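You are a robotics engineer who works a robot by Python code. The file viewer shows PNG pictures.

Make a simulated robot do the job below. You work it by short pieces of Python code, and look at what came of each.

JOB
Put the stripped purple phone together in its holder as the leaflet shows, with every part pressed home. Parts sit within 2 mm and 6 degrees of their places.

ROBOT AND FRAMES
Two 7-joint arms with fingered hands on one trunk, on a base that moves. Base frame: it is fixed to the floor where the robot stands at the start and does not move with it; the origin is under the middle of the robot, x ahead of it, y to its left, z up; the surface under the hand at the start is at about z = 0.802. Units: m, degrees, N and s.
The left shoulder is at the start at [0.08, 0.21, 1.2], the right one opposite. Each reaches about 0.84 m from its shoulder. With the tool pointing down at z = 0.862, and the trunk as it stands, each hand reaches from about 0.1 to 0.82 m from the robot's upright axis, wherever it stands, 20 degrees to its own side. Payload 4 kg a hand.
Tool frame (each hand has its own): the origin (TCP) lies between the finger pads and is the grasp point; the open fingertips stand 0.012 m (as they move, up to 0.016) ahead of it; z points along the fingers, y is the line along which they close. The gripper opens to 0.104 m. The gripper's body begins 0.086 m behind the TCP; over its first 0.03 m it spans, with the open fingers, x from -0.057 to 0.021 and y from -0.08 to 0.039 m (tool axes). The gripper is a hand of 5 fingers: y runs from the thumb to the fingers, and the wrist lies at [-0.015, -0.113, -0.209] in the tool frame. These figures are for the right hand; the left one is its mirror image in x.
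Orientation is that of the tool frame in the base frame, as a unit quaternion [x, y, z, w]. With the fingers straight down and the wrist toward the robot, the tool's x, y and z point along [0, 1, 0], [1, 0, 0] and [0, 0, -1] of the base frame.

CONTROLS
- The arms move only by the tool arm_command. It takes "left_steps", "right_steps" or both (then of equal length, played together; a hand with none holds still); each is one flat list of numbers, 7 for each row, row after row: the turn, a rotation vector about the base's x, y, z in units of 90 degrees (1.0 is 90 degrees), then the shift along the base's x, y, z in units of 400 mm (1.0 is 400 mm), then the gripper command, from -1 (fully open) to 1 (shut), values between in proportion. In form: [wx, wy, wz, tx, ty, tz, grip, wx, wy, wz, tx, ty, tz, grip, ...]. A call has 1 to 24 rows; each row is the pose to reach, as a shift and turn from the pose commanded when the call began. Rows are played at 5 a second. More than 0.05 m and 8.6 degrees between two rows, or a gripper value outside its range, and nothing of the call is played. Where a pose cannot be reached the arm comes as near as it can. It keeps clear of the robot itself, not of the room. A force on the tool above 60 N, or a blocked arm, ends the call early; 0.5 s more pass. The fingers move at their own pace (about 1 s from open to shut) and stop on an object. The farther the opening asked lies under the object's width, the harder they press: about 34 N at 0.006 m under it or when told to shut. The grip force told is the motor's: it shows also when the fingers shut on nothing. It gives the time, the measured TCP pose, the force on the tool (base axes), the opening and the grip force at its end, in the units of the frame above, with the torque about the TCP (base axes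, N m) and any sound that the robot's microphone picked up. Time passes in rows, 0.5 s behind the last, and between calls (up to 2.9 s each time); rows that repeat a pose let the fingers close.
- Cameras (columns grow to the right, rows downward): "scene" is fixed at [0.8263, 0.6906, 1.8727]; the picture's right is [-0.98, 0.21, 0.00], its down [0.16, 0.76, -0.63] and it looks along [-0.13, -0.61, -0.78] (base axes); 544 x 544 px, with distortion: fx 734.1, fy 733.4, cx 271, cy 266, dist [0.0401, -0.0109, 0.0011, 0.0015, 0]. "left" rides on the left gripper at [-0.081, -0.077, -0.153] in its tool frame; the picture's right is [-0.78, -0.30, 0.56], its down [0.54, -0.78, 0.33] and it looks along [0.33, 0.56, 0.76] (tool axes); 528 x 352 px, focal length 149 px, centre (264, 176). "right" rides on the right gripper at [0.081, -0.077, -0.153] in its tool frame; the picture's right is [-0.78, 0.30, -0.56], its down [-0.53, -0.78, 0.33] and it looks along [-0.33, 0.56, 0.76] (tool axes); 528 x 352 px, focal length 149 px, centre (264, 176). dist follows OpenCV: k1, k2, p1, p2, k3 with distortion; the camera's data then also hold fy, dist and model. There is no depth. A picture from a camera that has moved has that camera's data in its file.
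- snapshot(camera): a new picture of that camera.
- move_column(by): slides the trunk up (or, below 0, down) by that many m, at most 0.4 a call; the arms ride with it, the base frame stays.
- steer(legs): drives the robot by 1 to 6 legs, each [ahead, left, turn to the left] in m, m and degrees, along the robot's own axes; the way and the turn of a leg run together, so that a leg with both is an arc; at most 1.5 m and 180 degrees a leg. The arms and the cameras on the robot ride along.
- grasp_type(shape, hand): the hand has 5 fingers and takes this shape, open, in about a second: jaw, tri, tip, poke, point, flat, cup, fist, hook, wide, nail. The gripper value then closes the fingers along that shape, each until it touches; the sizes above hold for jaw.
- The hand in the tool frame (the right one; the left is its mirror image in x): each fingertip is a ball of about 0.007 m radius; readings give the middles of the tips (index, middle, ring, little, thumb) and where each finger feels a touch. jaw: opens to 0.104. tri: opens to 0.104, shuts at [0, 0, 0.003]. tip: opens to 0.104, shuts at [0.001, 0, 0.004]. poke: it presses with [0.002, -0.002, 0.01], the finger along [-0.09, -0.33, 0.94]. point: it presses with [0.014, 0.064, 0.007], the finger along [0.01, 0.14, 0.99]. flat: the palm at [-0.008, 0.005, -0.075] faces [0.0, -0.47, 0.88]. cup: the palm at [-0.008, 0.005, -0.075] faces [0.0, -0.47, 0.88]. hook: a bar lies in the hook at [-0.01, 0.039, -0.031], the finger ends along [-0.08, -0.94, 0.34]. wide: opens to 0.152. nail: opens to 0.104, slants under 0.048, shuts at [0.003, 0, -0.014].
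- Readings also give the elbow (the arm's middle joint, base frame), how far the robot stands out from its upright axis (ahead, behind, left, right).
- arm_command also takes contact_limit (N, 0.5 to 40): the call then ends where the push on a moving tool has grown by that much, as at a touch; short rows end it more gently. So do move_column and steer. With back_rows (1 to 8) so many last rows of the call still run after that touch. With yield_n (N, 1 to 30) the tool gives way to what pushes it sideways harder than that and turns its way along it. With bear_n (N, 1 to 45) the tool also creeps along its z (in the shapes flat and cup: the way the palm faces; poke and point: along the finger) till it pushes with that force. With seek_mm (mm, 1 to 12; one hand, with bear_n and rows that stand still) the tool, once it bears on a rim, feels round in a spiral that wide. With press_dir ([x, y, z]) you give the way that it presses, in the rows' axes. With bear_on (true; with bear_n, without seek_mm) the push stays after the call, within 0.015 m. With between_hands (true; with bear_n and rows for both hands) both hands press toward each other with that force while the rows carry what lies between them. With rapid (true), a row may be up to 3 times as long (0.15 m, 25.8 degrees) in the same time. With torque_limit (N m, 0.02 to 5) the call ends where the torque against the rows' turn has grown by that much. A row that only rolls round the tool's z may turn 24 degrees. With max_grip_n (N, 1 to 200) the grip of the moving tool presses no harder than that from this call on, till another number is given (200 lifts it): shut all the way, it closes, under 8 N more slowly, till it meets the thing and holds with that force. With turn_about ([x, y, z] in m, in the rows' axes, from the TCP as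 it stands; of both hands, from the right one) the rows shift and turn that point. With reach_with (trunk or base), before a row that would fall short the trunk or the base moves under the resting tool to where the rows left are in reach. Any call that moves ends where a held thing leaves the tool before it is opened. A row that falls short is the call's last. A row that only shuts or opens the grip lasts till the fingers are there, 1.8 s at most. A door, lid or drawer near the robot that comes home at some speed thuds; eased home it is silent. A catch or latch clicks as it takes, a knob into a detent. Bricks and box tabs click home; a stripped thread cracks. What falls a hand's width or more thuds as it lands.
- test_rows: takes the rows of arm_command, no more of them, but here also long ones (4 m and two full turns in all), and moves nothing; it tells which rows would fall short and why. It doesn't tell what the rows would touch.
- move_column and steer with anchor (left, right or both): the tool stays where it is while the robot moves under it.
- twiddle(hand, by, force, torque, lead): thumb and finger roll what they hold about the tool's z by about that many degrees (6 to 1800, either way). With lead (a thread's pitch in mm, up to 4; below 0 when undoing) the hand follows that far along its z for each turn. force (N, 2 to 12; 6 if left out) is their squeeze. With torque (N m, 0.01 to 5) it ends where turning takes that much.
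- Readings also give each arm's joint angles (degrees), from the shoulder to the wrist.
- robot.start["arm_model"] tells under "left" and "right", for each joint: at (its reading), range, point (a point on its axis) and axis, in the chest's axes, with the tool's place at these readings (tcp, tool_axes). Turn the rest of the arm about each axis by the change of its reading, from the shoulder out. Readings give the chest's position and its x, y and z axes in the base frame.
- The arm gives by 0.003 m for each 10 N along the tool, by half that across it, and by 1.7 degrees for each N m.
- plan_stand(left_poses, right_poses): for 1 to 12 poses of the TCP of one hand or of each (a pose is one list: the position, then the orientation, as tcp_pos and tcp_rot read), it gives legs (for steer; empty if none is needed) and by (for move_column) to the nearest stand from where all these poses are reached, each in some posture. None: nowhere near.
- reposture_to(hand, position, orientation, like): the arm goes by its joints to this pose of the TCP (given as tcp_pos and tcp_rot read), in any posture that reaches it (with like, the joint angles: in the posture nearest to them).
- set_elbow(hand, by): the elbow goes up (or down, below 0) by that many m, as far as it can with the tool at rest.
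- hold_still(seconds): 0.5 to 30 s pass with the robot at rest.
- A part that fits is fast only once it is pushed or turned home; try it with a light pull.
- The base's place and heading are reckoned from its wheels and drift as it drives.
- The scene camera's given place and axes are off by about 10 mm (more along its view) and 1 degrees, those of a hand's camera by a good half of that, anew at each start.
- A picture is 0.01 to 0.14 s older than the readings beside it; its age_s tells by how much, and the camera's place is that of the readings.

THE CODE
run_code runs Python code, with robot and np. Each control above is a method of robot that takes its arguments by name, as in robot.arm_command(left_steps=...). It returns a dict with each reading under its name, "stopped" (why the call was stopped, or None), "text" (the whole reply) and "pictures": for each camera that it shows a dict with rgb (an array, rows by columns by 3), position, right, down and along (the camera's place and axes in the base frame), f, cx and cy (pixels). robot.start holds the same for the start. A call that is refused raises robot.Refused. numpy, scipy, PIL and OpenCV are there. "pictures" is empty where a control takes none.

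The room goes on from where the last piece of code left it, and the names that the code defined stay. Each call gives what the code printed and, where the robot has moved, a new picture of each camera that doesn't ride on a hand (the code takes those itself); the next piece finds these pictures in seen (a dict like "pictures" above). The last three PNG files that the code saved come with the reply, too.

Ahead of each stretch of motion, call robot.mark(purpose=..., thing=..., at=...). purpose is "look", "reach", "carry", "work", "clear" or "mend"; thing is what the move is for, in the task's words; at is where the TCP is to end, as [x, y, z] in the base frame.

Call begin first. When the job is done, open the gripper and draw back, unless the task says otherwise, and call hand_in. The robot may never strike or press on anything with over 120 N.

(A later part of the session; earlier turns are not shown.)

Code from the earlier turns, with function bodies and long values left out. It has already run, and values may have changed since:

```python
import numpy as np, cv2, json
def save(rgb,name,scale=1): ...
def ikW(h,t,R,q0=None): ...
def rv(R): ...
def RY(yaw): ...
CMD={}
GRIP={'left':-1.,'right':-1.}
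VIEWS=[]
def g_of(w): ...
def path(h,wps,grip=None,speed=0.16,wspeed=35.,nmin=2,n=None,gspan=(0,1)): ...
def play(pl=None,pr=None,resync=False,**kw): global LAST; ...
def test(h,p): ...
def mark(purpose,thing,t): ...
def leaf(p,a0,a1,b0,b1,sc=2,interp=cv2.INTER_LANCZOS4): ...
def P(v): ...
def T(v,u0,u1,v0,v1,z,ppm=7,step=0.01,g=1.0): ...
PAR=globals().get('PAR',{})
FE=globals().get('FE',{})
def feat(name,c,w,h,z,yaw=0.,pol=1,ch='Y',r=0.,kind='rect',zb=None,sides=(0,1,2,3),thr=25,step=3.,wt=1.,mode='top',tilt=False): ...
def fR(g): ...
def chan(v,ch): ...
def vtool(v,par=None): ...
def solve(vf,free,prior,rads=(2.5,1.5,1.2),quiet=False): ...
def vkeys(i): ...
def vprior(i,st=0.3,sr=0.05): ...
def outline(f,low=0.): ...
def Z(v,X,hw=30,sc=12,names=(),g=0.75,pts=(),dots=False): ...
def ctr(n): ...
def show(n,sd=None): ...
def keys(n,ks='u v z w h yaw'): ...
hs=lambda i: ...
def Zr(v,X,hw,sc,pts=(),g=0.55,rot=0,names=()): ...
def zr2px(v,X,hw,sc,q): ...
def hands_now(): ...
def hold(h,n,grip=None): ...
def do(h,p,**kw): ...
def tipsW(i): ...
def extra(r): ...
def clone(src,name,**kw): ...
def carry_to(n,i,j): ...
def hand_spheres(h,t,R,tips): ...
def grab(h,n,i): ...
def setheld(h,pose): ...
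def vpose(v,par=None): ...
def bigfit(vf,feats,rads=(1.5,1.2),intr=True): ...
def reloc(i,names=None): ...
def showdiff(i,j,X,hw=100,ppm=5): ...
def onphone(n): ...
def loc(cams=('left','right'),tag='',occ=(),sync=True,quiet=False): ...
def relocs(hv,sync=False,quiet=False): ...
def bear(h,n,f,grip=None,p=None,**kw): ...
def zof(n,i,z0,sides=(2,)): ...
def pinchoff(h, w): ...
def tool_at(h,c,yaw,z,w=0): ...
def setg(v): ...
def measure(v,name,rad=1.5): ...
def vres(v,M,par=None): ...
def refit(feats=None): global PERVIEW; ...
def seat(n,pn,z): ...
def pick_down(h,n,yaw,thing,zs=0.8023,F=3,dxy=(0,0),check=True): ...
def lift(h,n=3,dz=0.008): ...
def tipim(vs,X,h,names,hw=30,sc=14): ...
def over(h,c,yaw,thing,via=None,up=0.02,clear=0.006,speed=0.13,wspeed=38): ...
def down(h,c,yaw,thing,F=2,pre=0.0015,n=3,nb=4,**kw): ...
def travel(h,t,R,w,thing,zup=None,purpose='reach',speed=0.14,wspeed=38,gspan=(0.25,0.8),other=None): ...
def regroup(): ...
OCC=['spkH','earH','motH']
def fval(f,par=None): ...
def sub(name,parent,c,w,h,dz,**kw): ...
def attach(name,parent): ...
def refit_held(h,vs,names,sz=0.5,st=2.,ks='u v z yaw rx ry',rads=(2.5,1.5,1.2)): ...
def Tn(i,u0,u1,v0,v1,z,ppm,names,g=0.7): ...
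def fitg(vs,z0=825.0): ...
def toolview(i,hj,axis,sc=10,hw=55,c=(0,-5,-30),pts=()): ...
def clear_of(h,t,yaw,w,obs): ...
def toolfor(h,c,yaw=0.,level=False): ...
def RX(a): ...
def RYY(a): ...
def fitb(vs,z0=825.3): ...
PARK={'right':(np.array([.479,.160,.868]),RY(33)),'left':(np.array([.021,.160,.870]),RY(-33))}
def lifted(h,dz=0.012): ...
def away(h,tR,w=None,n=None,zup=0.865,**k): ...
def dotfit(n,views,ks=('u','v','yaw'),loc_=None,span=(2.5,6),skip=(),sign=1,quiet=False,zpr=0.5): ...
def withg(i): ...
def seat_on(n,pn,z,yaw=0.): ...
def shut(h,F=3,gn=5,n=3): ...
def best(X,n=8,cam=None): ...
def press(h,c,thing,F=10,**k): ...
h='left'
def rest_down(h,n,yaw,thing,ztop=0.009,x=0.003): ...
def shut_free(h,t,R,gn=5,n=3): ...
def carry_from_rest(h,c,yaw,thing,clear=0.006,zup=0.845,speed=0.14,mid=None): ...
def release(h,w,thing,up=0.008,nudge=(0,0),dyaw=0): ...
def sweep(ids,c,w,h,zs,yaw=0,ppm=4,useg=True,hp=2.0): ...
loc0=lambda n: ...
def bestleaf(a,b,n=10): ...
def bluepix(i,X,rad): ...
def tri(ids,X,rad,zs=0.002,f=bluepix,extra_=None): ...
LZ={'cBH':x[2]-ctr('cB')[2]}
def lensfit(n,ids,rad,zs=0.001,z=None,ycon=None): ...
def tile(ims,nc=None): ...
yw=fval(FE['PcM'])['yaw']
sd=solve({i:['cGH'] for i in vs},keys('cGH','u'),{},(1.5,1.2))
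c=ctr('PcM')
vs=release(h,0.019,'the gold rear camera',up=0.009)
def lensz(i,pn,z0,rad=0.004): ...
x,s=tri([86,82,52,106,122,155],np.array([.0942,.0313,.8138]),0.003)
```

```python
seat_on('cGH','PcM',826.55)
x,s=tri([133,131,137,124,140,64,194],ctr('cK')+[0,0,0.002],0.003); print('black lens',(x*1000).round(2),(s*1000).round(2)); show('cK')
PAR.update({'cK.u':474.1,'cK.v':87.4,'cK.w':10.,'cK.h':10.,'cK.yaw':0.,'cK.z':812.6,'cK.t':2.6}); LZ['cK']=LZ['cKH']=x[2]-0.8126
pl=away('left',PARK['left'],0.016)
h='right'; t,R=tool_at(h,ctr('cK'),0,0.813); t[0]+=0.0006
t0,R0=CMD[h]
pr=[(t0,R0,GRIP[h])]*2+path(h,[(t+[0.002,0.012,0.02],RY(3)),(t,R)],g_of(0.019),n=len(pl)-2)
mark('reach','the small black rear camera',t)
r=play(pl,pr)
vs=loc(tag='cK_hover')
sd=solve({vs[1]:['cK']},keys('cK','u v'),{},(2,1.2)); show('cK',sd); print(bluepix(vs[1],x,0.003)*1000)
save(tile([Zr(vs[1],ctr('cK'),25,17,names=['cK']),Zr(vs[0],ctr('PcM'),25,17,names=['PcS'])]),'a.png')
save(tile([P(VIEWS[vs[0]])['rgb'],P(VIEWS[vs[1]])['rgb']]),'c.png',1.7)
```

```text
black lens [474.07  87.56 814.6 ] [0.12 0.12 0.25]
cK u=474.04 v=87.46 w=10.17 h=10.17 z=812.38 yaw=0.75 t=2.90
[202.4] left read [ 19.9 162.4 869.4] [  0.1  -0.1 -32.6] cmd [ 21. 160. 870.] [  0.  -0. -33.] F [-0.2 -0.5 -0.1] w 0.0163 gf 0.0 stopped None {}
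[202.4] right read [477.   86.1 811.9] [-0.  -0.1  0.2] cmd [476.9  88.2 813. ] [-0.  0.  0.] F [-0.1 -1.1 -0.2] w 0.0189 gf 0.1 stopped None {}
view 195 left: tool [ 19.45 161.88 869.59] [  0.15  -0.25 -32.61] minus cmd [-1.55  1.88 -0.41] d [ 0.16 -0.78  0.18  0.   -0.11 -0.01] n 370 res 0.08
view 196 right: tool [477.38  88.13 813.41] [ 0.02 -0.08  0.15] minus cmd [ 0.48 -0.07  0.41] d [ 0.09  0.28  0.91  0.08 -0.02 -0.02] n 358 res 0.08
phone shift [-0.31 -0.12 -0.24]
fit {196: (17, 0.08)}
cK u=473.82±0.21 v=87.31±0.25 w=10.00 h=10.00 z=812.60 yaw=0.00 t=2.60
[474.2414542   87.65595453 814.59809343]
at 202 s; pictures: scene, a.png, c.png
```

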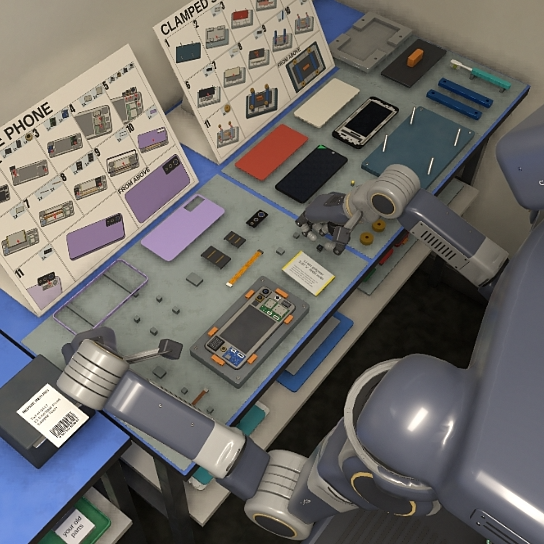

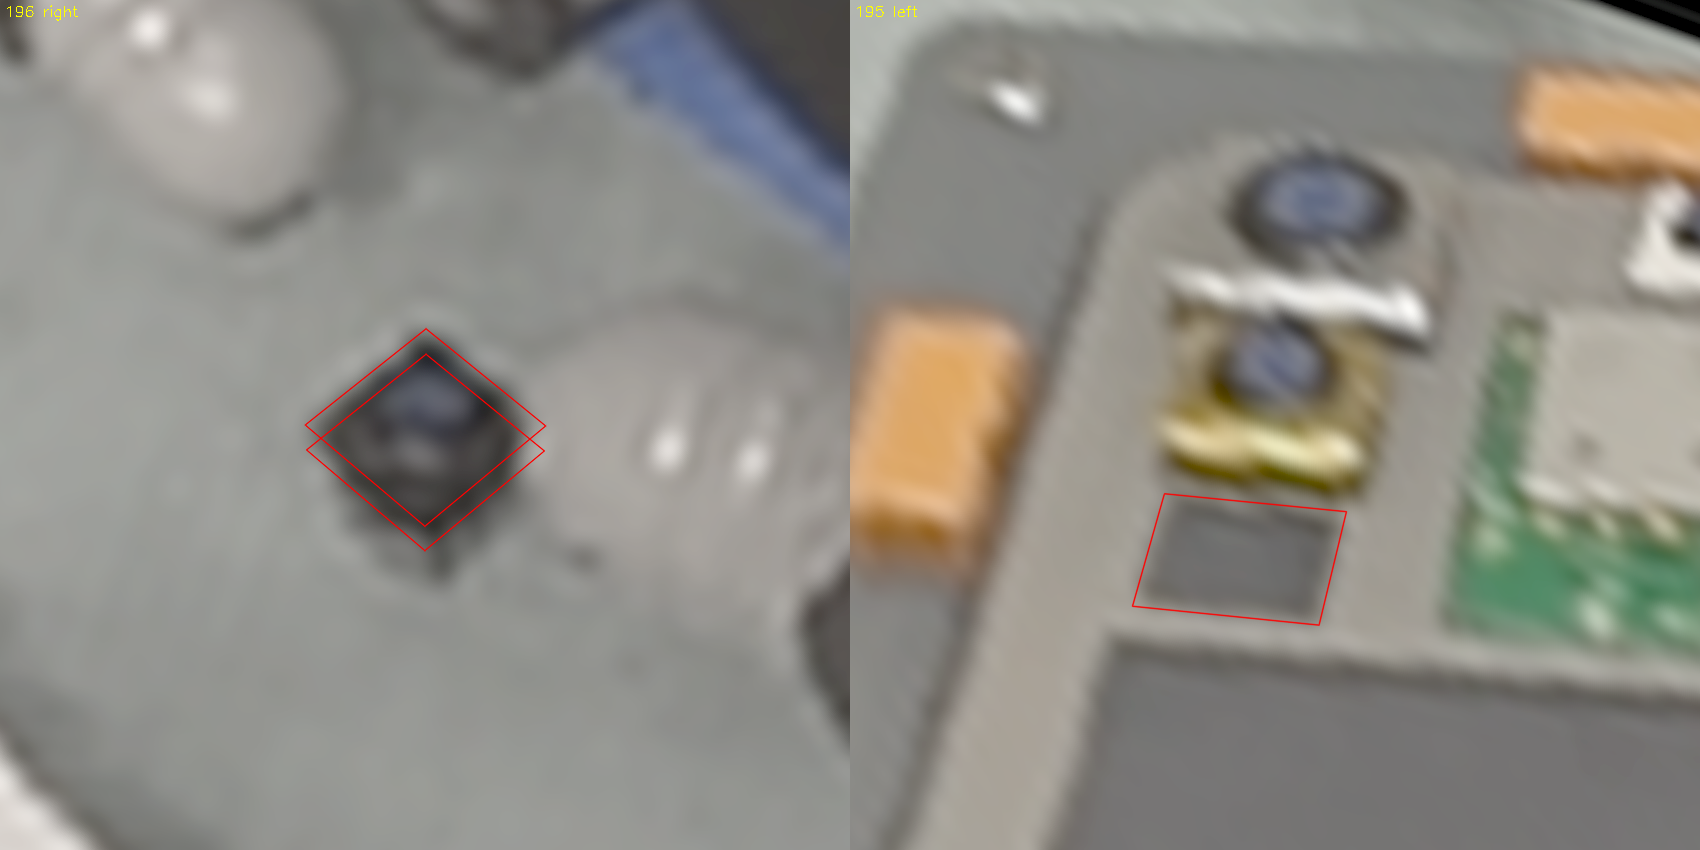

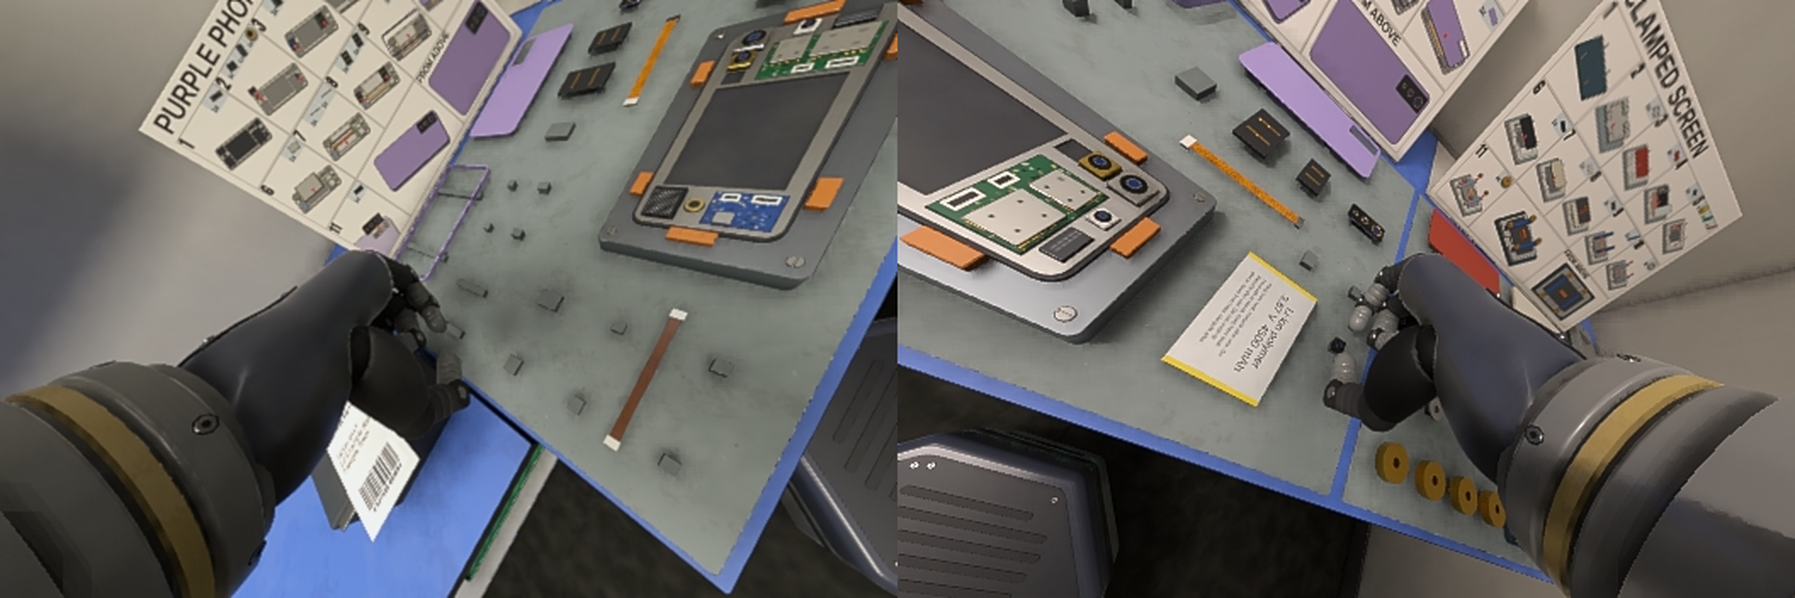

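```python
for n in ('cWH','cBH','cGH','shSH','shBH'):
    if n not in OCC: OCC.append(n)
PAR.update({'cK.u':474.05,'cK.v':87.45})
vs,tg,Rg=rest_down(h,'cK',0,'the small black rear camera',ztop=0.0089,x=0.003)
x=bluepix(vs[1],ctr('cK')+[0,0,LZ['cK']],0.003); print(x*1000)
t1,R1=vtool(VIEWS[vs[1]]); e=(x-t1)@R1*1000; im0=tipim(vs,ctr('cK'),h,['cK'],22,18)[1]
if abs(e[0]-3)<2 and abs(e[1]+0.8)<2 and abs(t1[2]-tg[2])<0.002:
    r=shut_free(h,tg,Rg)
    vs=loc(tag='cK_shut'); clone('cK','cKH'); print(bluepix(vs[1],x,0.003)*1000)
save(tile([im0,tipim(vs,ctr('cK'),h,['cK'],22,18)[1]]),'a.png')
```

```text
[203.6] right read [475.4  88.6 803. ] [-0.1 -0.2 -0.3] cmd [477.   88.2 803.7] [-0.  0. -0.] F [ 0.2  0.2 -0.1] w 0.0189 gf 0.0 stopped None {}
view 197 left: tool [ 19.39 161.85 869.65] [  0.15  -0.25 -32.59] minus cmd [-0.06 -0.03  0.05] d [ 0.07 -0.83  0.24  0.01 -0.1   0.  ] n 367 res 0.08
view 198 right: tool [475.44  88.59 803.91] [-0.09 -0.07 -0.32] minus cmd [-1.61  0.34  0.21] d [-0.56 -0.14  0.42  0.03  0.07 -0.01] n 349 res 0.08
phone shift [-0.31 -0.12 -0.24]
part in tool frame [ 1.4 -1.2 -8.7] miss [-1.61  0.34  0.21]
[474.2225223   87.61541237 814.59809343]
[204.8] right read [476.8  87.  802.5] [-0.3 -0.   0.3] cmd [477.   88.2 803.7] [0. 0. 0.] F [-0.3  0.3  0. ] w 0.0047 gf 4.9 stopped None {'left_mean force': [0.09, -0.09, 0.0], 'right_mean force': [0.24, -0.37, 0.79], 'right_touch': [[0.0005, 0.003, -0.0091], None, None, None, [0.0011, -0.0078, -0.009]]}
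[0.0038, 0.0076, -0.0137] [0.0026, -0.0133, -0.0159]
view 199 left: tool [ 19.44 161.83 869.57] [  0.15  -0.26 -32.59] minus cmd [ 0.04 -0.02 -0.07] d [ 0.08 -0.82  0.17  0.01 -0.11 -0.  ] n 367 res 0.08
view 200 right: tool [477.15  87.76 803.6 ] [-0.13 -0.07  0.16] minus cmd [ 0.1  -0.49 -0.1 ] d [ 0.41 -0.2   0.9   0.09 -0.01 -0.09] n 346 res 0.09
phone shift [-0.32 -0.12 -0.24]
[473.27354606  85.65464905 814.59809343]
at 205 s; pictures: scene, a.png
```

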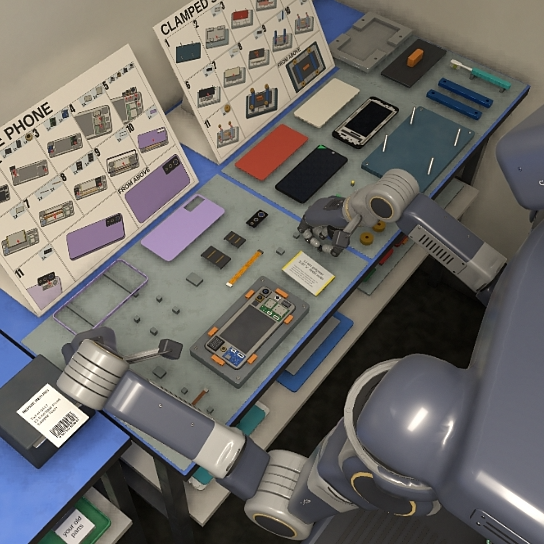

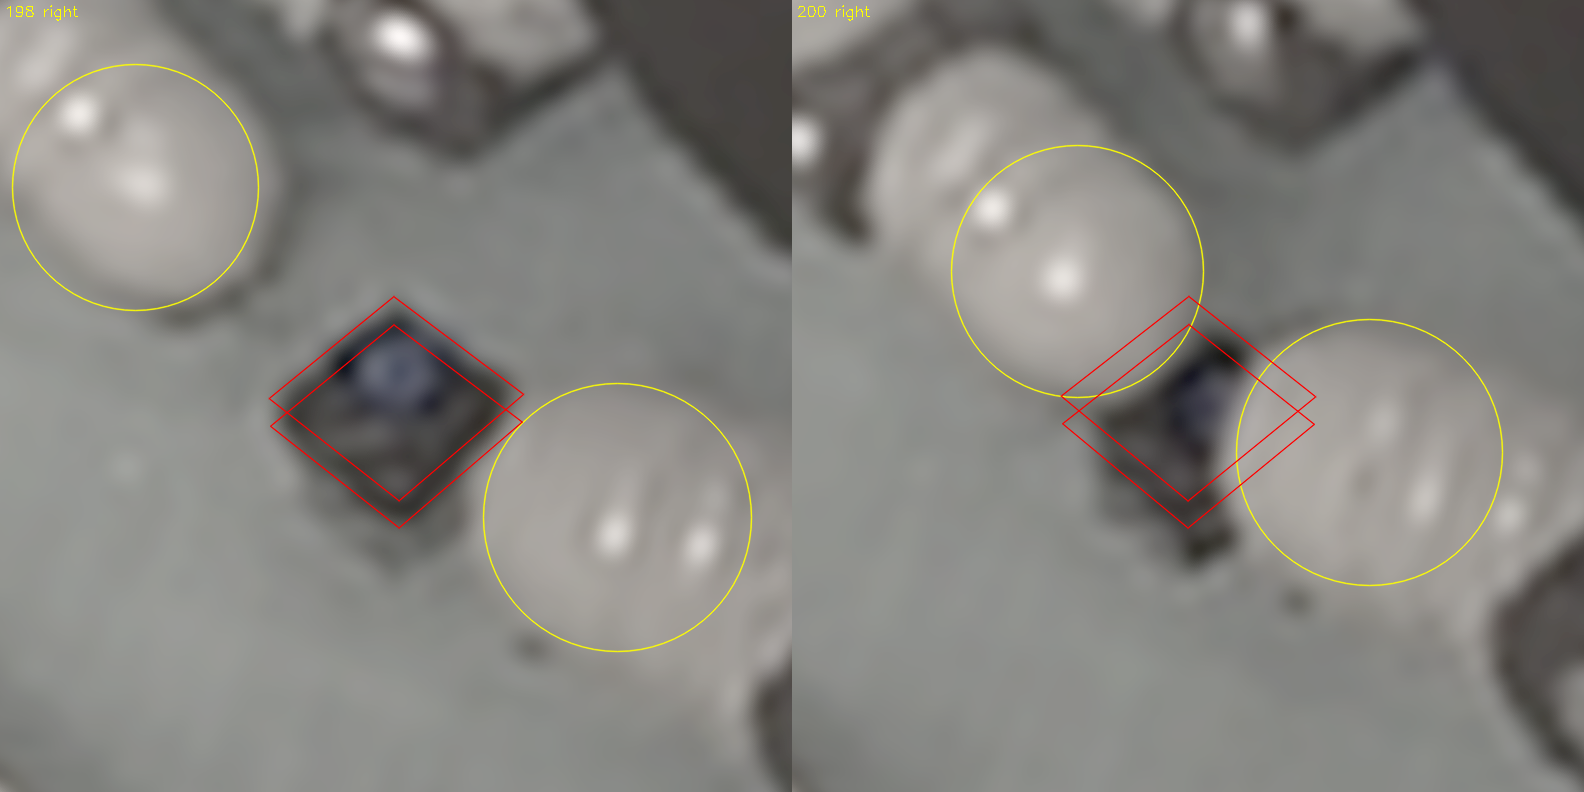

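```python
PAR.update({'cKH.u':473.4,'cKH.v':85.4}); grab(h,'cKH',vs[1])
c=ctr('PcS'); c[2]=0.8272; yw=fval(FE['PcS'])['yaw']
vs=carry_from_rest(h,c,yw,'the small black rear camera',zup=0.848); show('PcS')
im=[Zr(i,ctr('cKH'),20,20,names=['cKH','PcS']) for i in vs]
lensfit('cKH',vs,0.003,ycon=(vs[1],-0.0024)); 
save(tile(im),'a.png')
```

```text
in hand [ 3.75 -2.38 -9.  ] yaw -0.16
[208.0] right read [294.7 100.1 824.9] [0.2 0.2 0. ] cmd [294.9  98.9 824.2] [ 0.  -0.   0.1] F [-1.4  0.3 -0.7] w 0.0043 gf 4.9 stopped None {'right_touch': [[-0.0004, 0.0025, -0.0083], None, None, None, [-0.0001, -0.0081, -0.008]]}
view 201 left: tool [ 19.25 161.86 869.6 ] [  0.15  -0.26 -32.6 ] minus cmd [-0.19  0.03  0.02] d [ 0.18 -0.79  0.25  0.   -0.1  -0.01] n 325 res 0.09
view 202 right: tool [294.88 101.14 824.37] [0.33 0.14 0.1 ] minus cmd [0.01 2.21 0.17] d [-0.07  0.22 -0.38  0.15 -0.1   0.04] n 303 res 0.09
phone shift [-0.2  -0.17 -0.26]
cKH u=291.16 v=98.71 w=10.00 h=10.00 z=833.36 yaw=-0.07 t=2.60 rx=0.47 ry=0.21
PcS u=291.26 v=96.49 w=10.42 h=10.65 z=824.10 yaw=-0.10 t=0.00
cKH [290.23  98.04 833.68] ± [0.33 0.18 0.37]
at 208 s; pictures: scene, a.png
```

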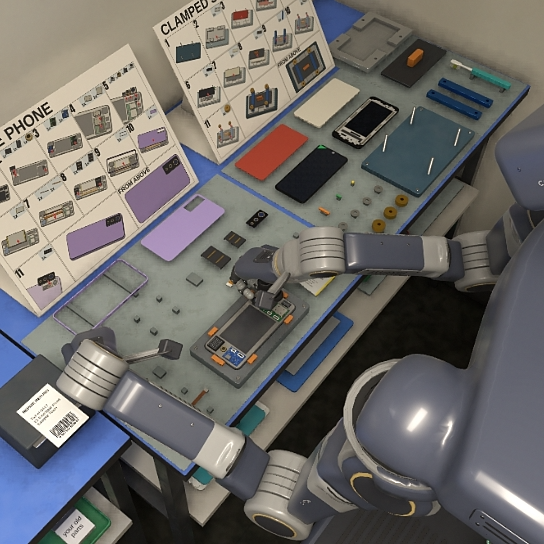

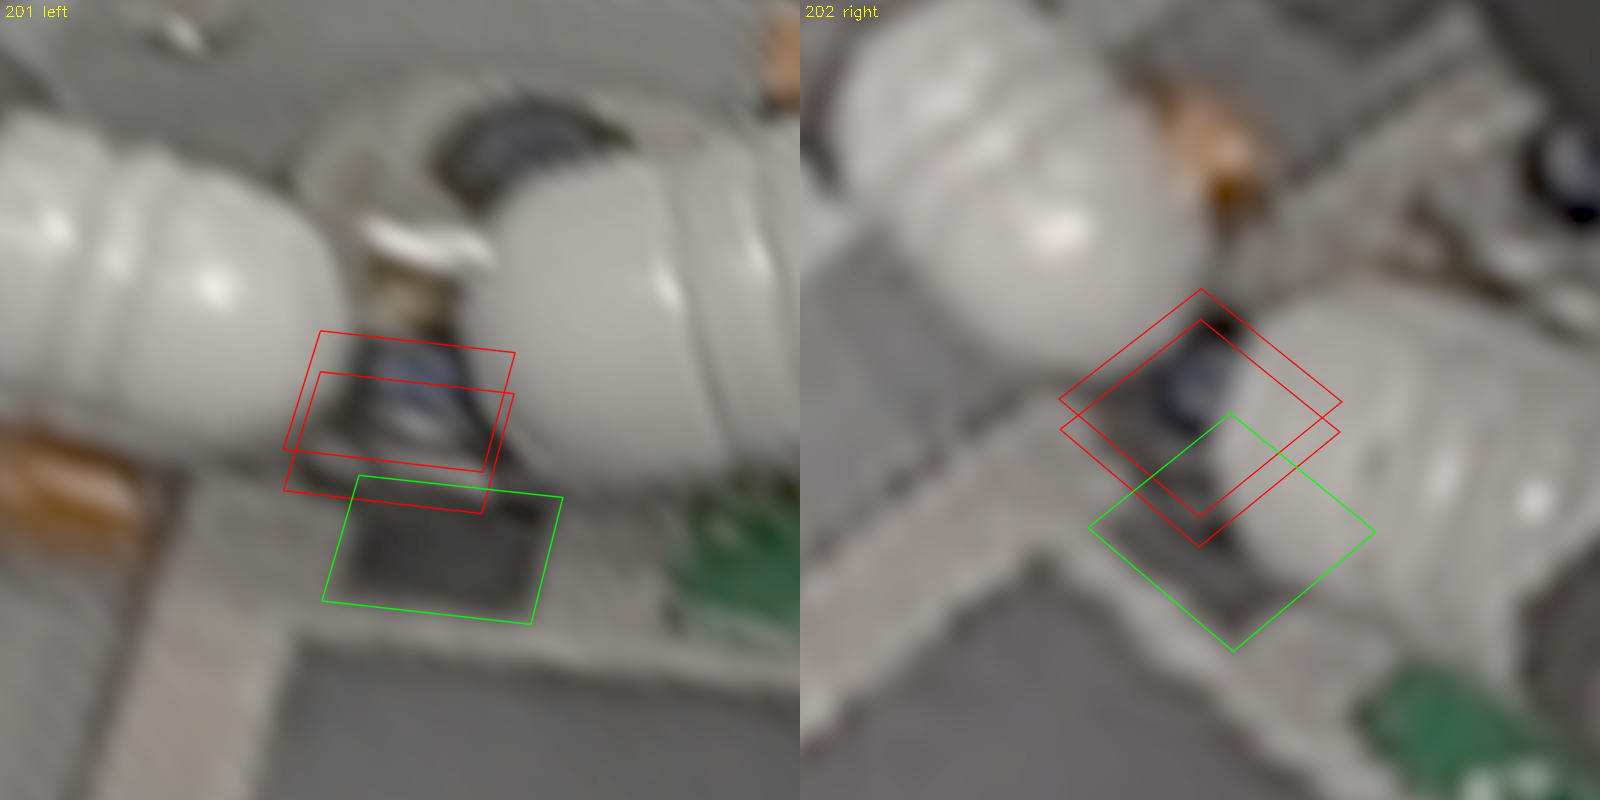

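```python
PAR.update({'cKH.u':290.5,'cKH.v':98.1,'cKH.z':833.5}); grab(h,'cKH',vs[1])
c=ctr('PcS'); c[2]=0.8272
vs=down(h,c,yw,'the small black rear camera',F=2)
lensfit('cKH',vs,0.003,zs=0.0004,ycon=(vs[1],-0.0028)); show('PcS')
save(tile([Zr(i,ctr('cKH'),20,20,names=['cKH','PcS']) for i in vs]),'a.png')
```

```text
in hand [ 4.41 -2.98 -9.14] yaw -0.16
[209.6] right read [295.   99.8 816.3] [-0.3 -0.   0. ] cmd [295.7  99.5 819.6] [-0.  -0.   0.1] F [-0.1  1.8  2.2] w 0.0044 gf 4.7 stopped None {'left_mean force': [0.31, 0.2, -0.38], 'right_mean force': [0.5, -0.6, 2.48], 'right_touch': [[0.0025, 0.0058, -0.0066], None, None, None, [0.0005, -0.0079, -0.0073]], 'heard': 'snap'}
[0.0038, 0.0075, -0.0133] [0.0026, -0.0133, -0.0159]
view 203 left: tool [ 19.27 161.83 869.59] [  0.16  -0.25 -32.61] minus cmd [ 0.02 -0.03 -0.01] d [ 0.24 -0.78  0.29  0.02 -0.09 -0.02] n 309 res 0.09
view 204 right: tool [295.19  99.59 817.97] [-0.05 -0.06  0.08] minus cmd [-0.47  0.11  2.27] d [-0.02 -0.58  0.63  0.16 -0.02 -0.01] n 327 res 0.09
phone shift [ 0.45 -0.05 -0.21]
cKH u=290.77 v=96.61 w=10.00 h=10.00 z=827.11 yaw=-0.08 t=2.60 rx=0.09 ry=0.01
to go [ 0.48 -0.11  0.09]
cKH [290.49  96.61 827.02] ± [0.28 0.17 0.29]
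PcS u=291.89 v=96.64 w=10.42 h=10.65 z=824.10 yaw=-0.05 t=0.00
at 210 s; pictures: scene, a.png
```

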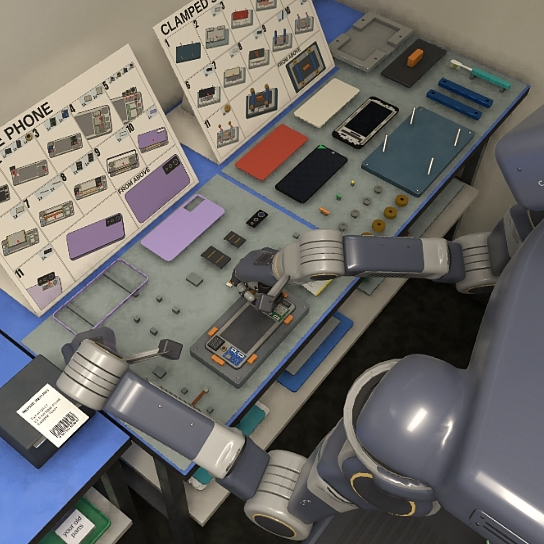

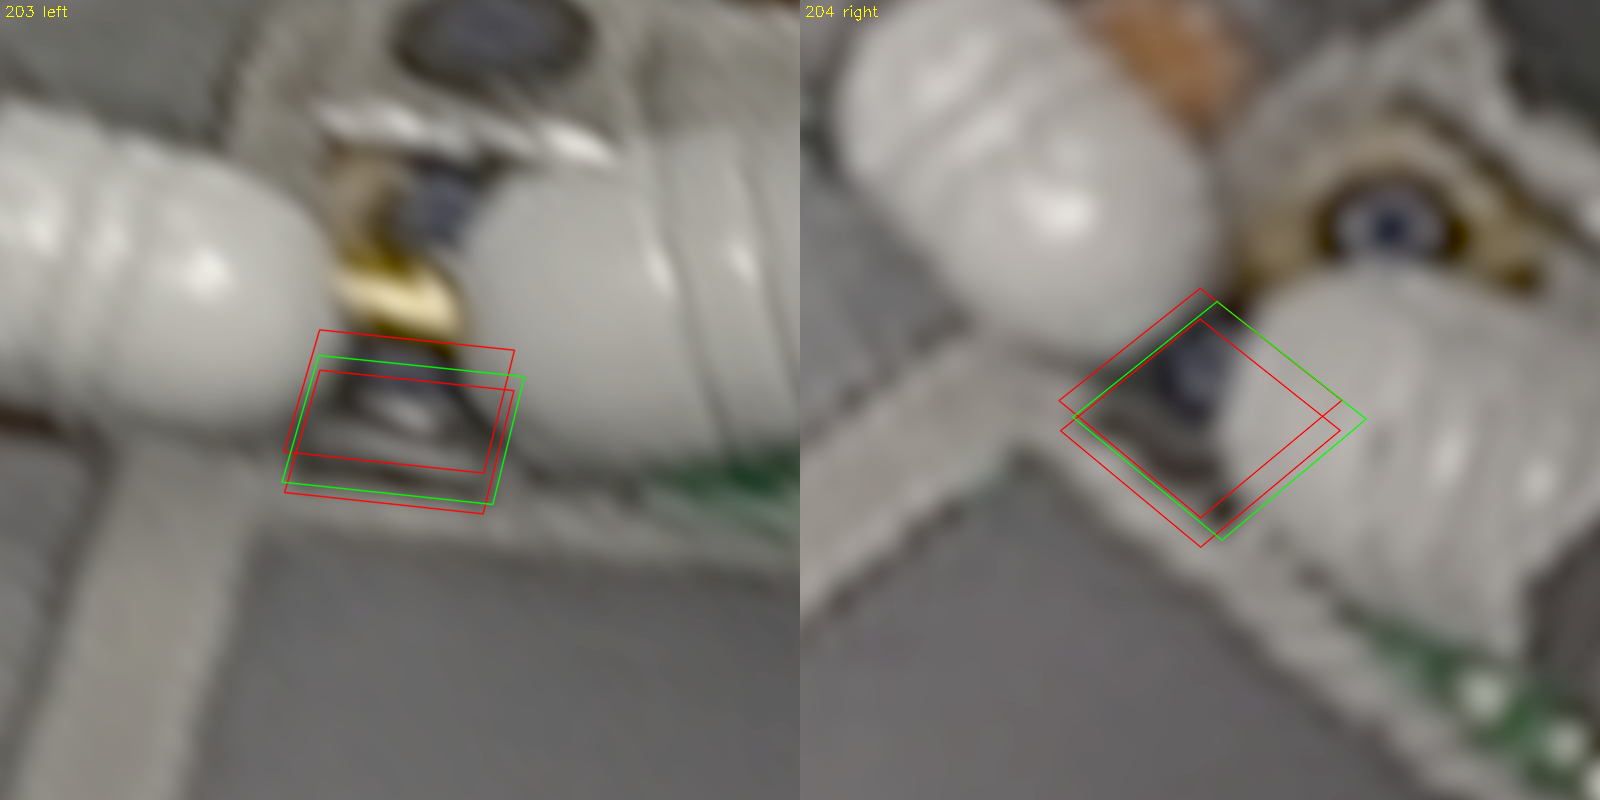

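```python
vs=release(h,0.017,'the small black rear camera',up=0.009)
for i in vs: print(i,'black',lensz(i,'PcS',0.8279,0.003),'gold',lensz(i,'PcM',0.8288),'big',lensz(i,'PcL',0.829,0.005),'white',lensz(i,'Pfront',0.8278,0.003))
x,s=tri(vs,np.r_[ctr('PcS')[:2],0.828],0.003); print((x*1000).round(2),(s*1000).round(2)); show('PcS')
save(tile([Zr(i,ctr('PcS')+[0,0,.002],22,19,names=['PcS']) for i in vs]),'a.png')
```

```text
[211.5] right read [294.5  99.7 826.5] [-0.3 -0.2  0. ] cmd [295.2  99.6 824.7] [-0.  -0.1  0.1] F [ 0.3 -0.1 -0.8] w 0.0188 gf 0.1 stopped None {}
view 205 left: tool [ 19.23 161.9  869.66] [  0.15  -0.26 -32.6 ] minus cmd [-0.02  0.04  0.07] d [ 0.24 -0.76  0.26 -0.   -0.11 -0.01] n 322 res 0.08
view 206 right: tool [294.73  99.48 826.25] [-0.18 -0.21  0.08] minus cmd [-0.46 -0.11  1.55] d [ 0.17 -0.11  0.3   0.12 -0.03 -0.  ] n 300 res 0.1
phone shift [ 0.43 -0.15 -0.24]
205 black (np.float64(827.63), array([-0.02,  0.12])) gold (np.float64(828.84), array([ 0.03, -0.2 ])) big (np.float64(828.83), array([-0.01,  0.1 ])) white (np.float64(828.9), array([ 0.21, -4.92]))
206 black (np.float64(828.23), array([-0.06,  0.06])) gold (np.float64(827.79), array([-0.07,  0.08])) big (np.float64(827.79), array([-0.79,  1.1 ])) white (np.float64(831.68), array([-1.44,  2.89]))
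[292.08  96.77 827.57] [0.36 0.21 0.42]
PcS u=291.88 v=96.53 w=10.42 h=10.65 z=824.10 yaw=-0.08 t=0.00
at 212 s; pictures: scene, a.png
```

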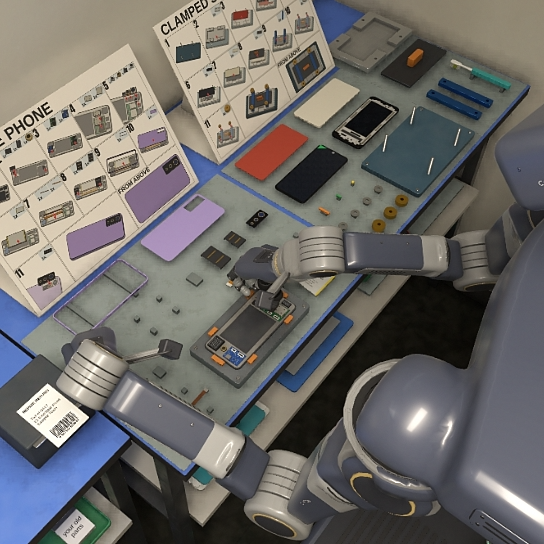

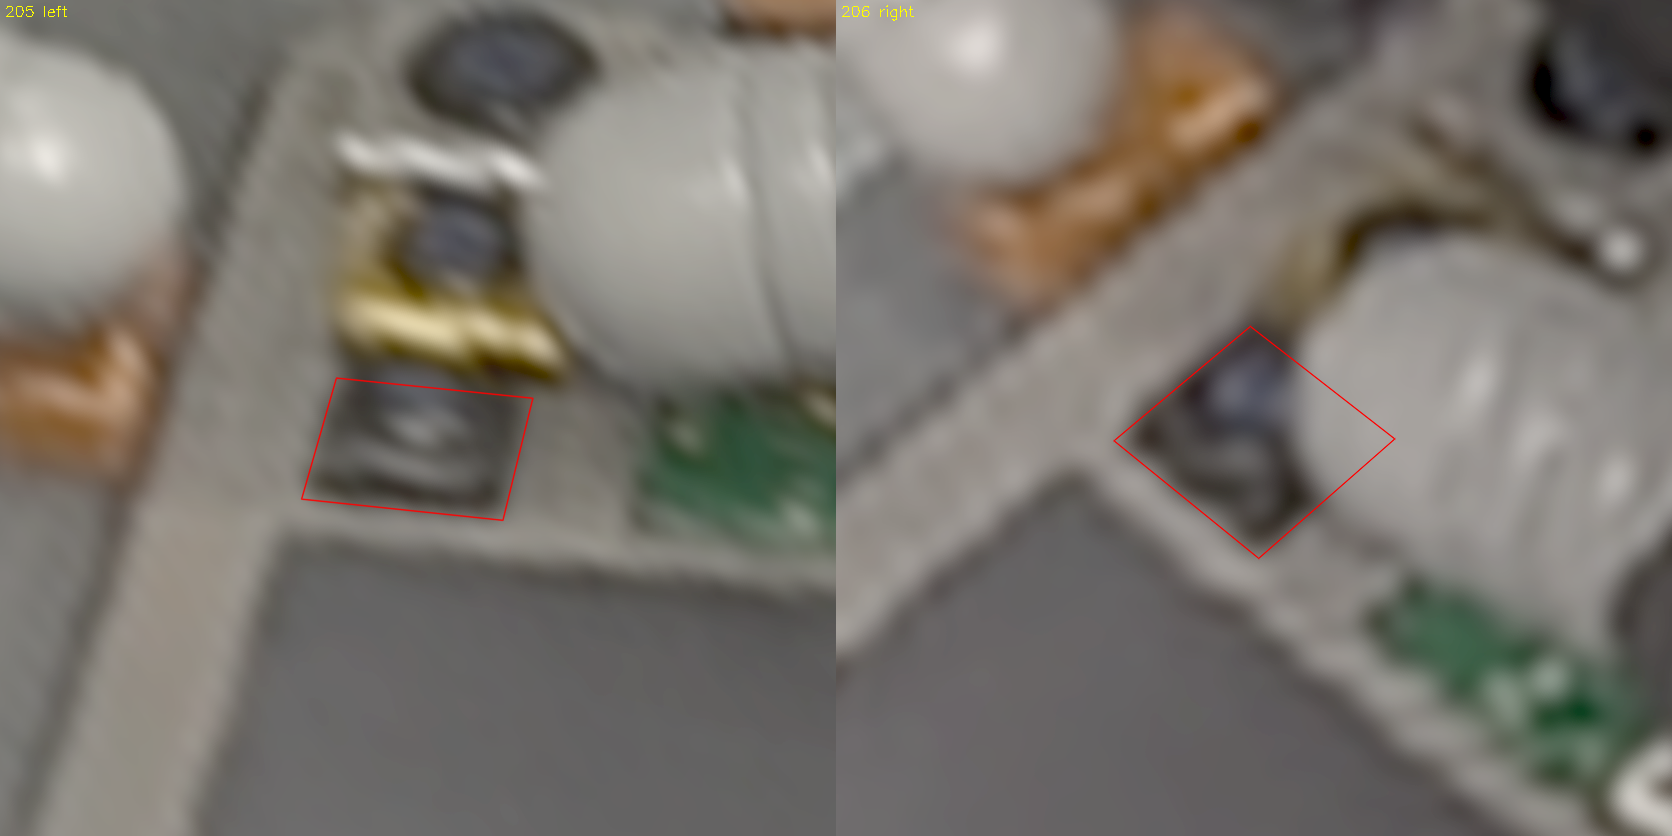

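```python
seat_on('cKH','PcS',825.7)
save(tile([leaf(P(VIEWS[i]),20,340,450,800,1.9) for i in (6,88,129)]+[leaf(P(VIEWS[6]),340,660,450,800,1.9),leaf(P(VIEWS[6]),660,980,450,800,1.9),leaf(P(VIEWS[76]),340,660,450,800,1.9)],3),'a.png')
print(best([.413,.068,.81],20))
save(tile([T(VIEWS[i],.36,.47,.01,.13,.81,5.5,g=0.7) for i in (196,124,131,133,64,0)],3),'b.png')
```

```text
[(1.18, 191), (1.14, 193), (1.14, 189), (1.11, 179), (1.08, 177), (1.06, 181), (1.0, 133), (0.98, 135), (0.98, 131), (0.97, 163), (0.96, 137), (0.95, 200), (0.95, 198), (0.95, 165), (0.94, 167), (0.94, 161), (0.92, 95), (0.92, 77), (0.92, 69), (0.92, 53)]
at 212 s; pictures: a.png, b.png
```

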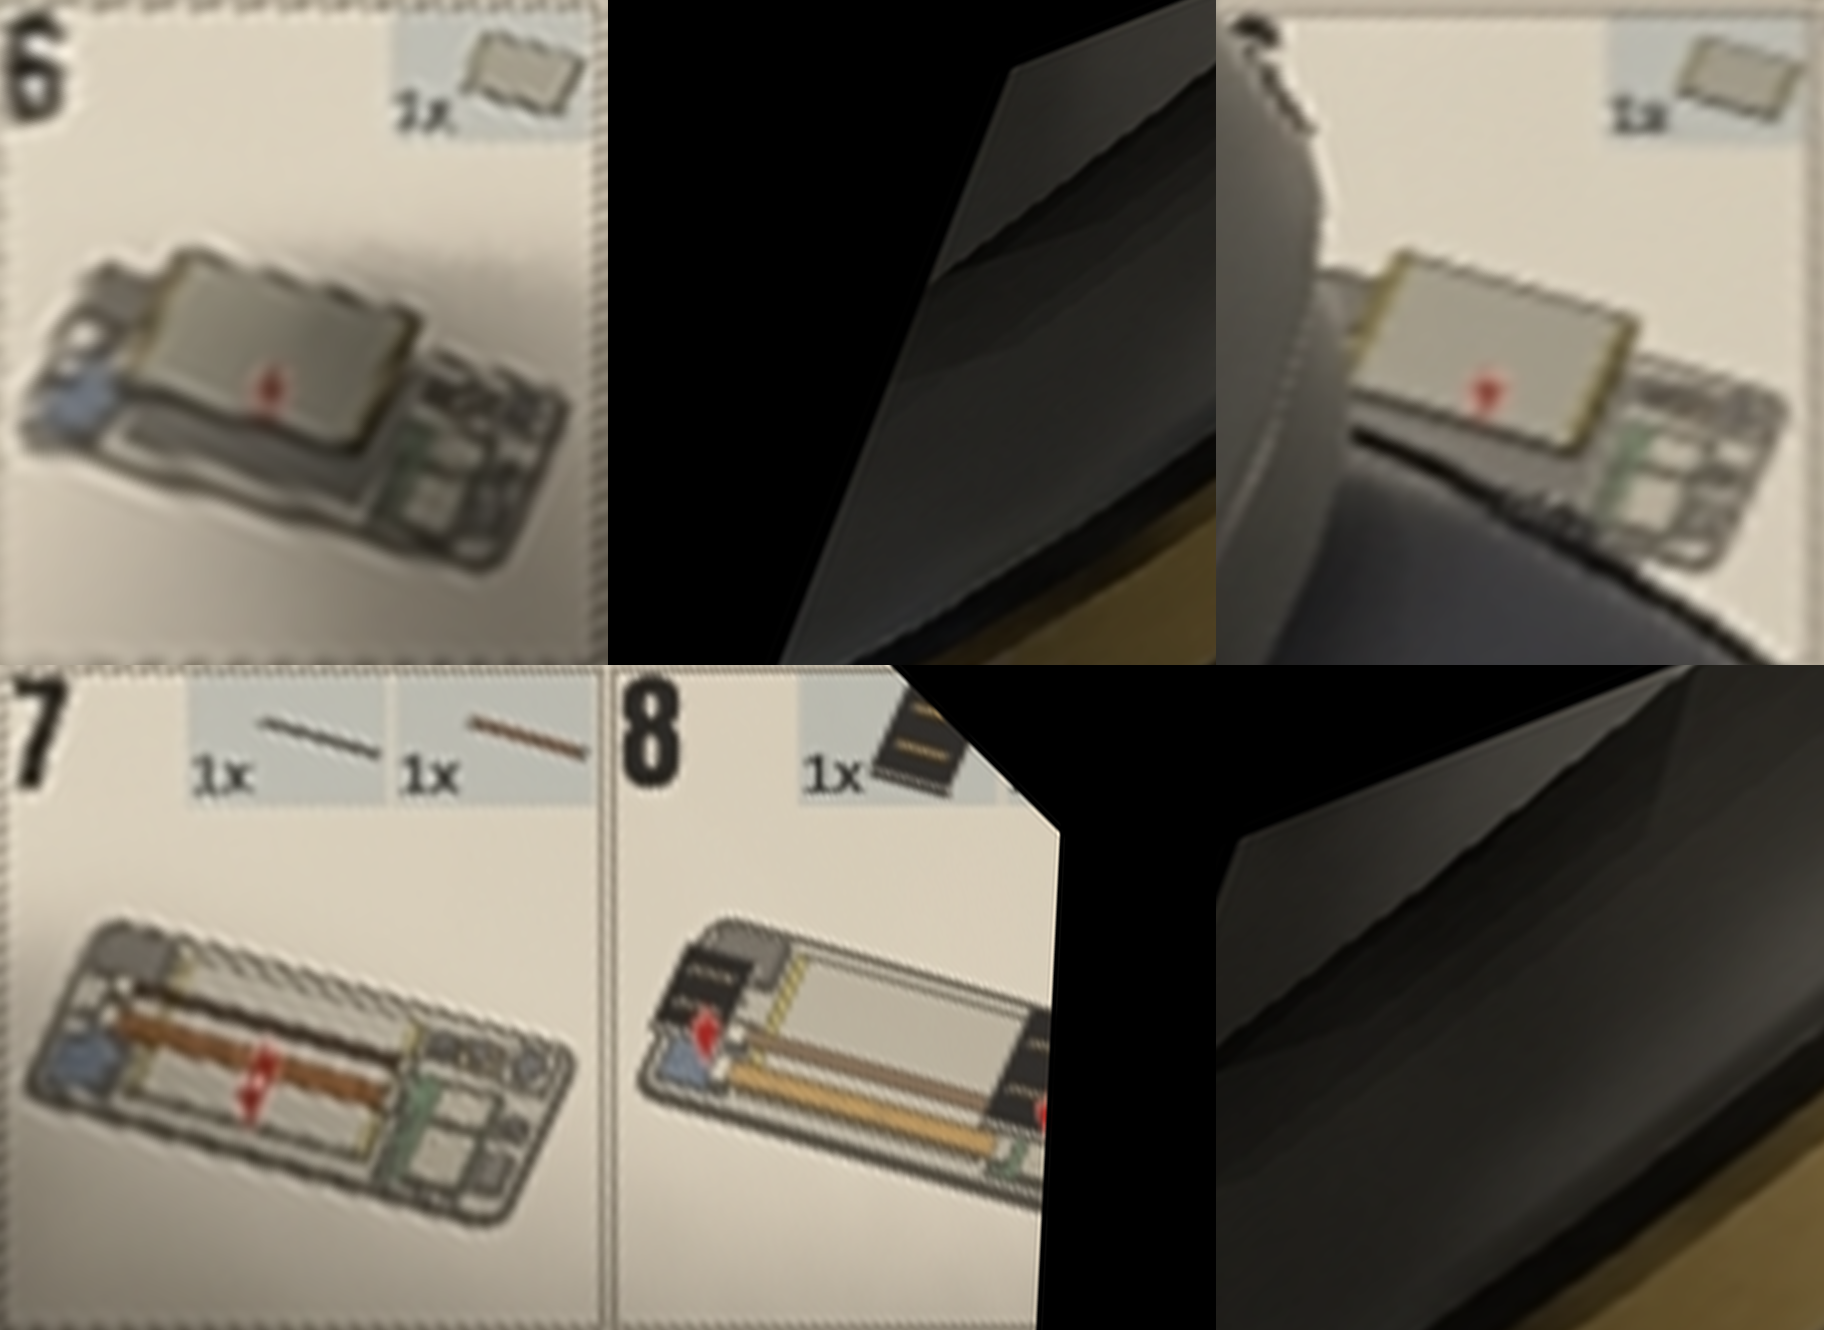

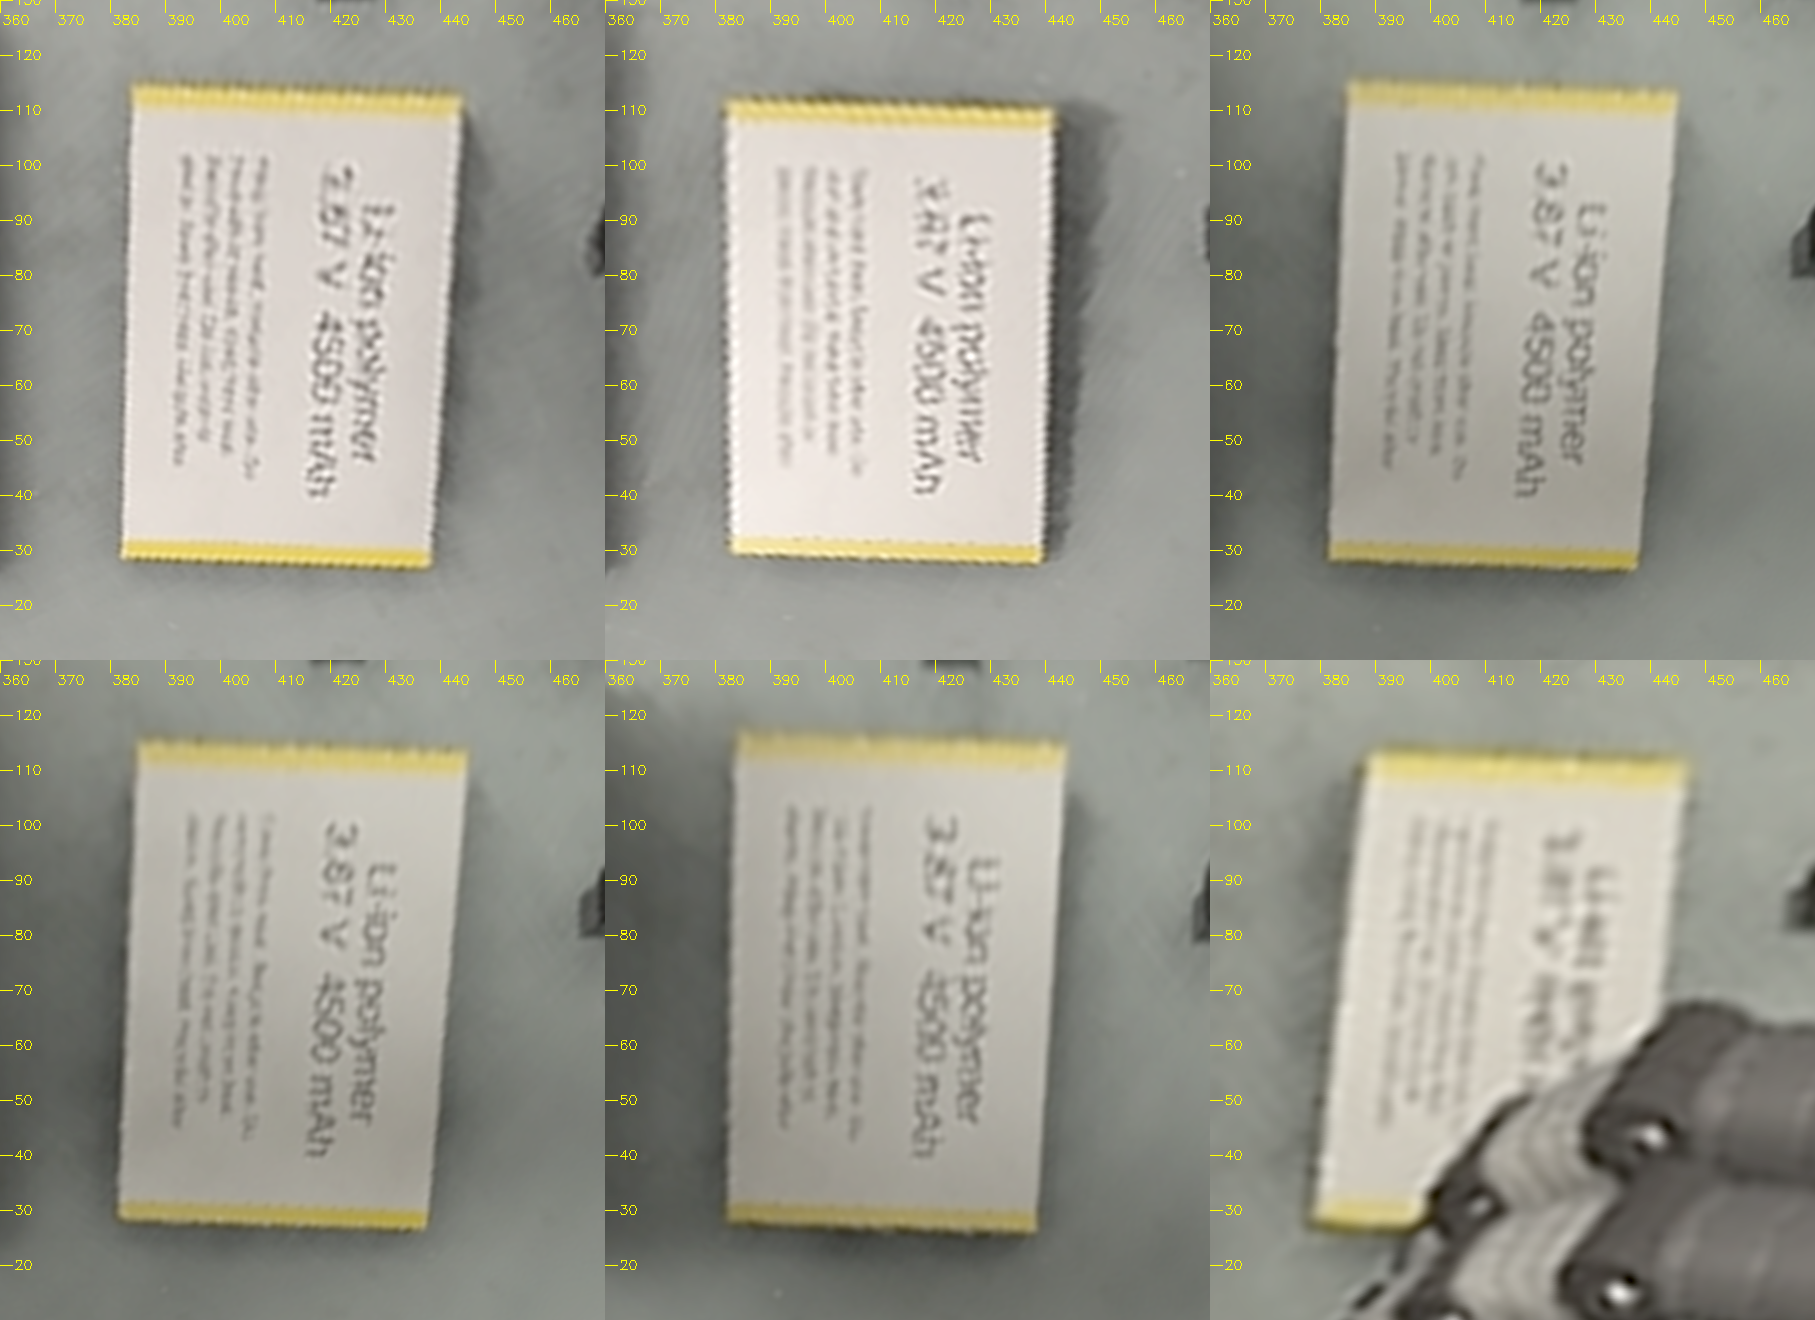

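```python
feat('bat',(411.5,70),58,82,812,-1.5,pol=1,ch='RB',thr=8,step=3,mode='top')
PAR['bat.rx']=8.
feat('batL',(411.5,70),58,82,812,-1.5,pol=1,ch='Y',thr=10,step=3,mode='top',sides=(1,3))
FE['batL']['k']=FE['bat']['k']; FE['bat']['sides']=(0,2)
ids=[196,124,131,133,64,191,179,163]
oc={i:VIEWS[i]['occ'] for i in ids}
sd=solve({i:['bat','batL'] for i in ids},keys('bat','u v z w h yaw rx ry'),{},(4,2.5,1.5,1.2)); show('bat',sd)
save(tile([Zr(i,ctr('bat'),55,5.5,names=['bat'],g=0.7) for i in (196,124,131,191,5,4)],3),'a.png')
g=fval(FE['bat']); Rb=fR(g); Rp=Rb@RY(-90); tp=ctr('bat')+[0,0,0.003]
print(rv(Rp)); q=ikW('left',tp,Rp); print(q)
test('left',[(tp+[0,0,.03],Rp,0),(tp,Rp,0)])
```

```text
fit {196: (46, 0.11), 124: (46, 0.11), 131: (46, 0.1), 133: (45, 0.07), 64: (46, 0.15), 191: (46, 0.09), 179: (46, 0.12), 163: (46, 0.14)}
bat u=411.67±0.04 v=68.42±0.05 w=57.16±0.08 h=80.90±0.08 z=811.88±0.11 yaw=-1.93±0.04 t=0.00 rx=7.71±0.14 ry=0.19±0.18
[  6.0353787    6.12705136 -91.77453751]
(array([-14.72256065,  36.7921704 , -36.27520697,  70.13529151,
        41.69041137, -68.99112927, -47.1390982 ]), np.float64(0.022447319959270094), np.float64(46.00887072729908))
left hand would fall short: row 1, 2 (row 1: the arm would meet the other arm; short by 0.076 m and 12.0 degrees; the last pose is in reach with the trunk moved by -0.1 m; with reach_with the robot looks for a place from which the rows are in reach)
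left fingertips at the last pose, as now bent (base frame): [[0.557, -0.083, 0.83], [0.577, -0.077, 0.864], [0.588, -0.086, 0.874], [0.595, -0.093, 0.883], [0.582, -0.063, 0.831]]
at 212 s; pictures: scene, a.png
```

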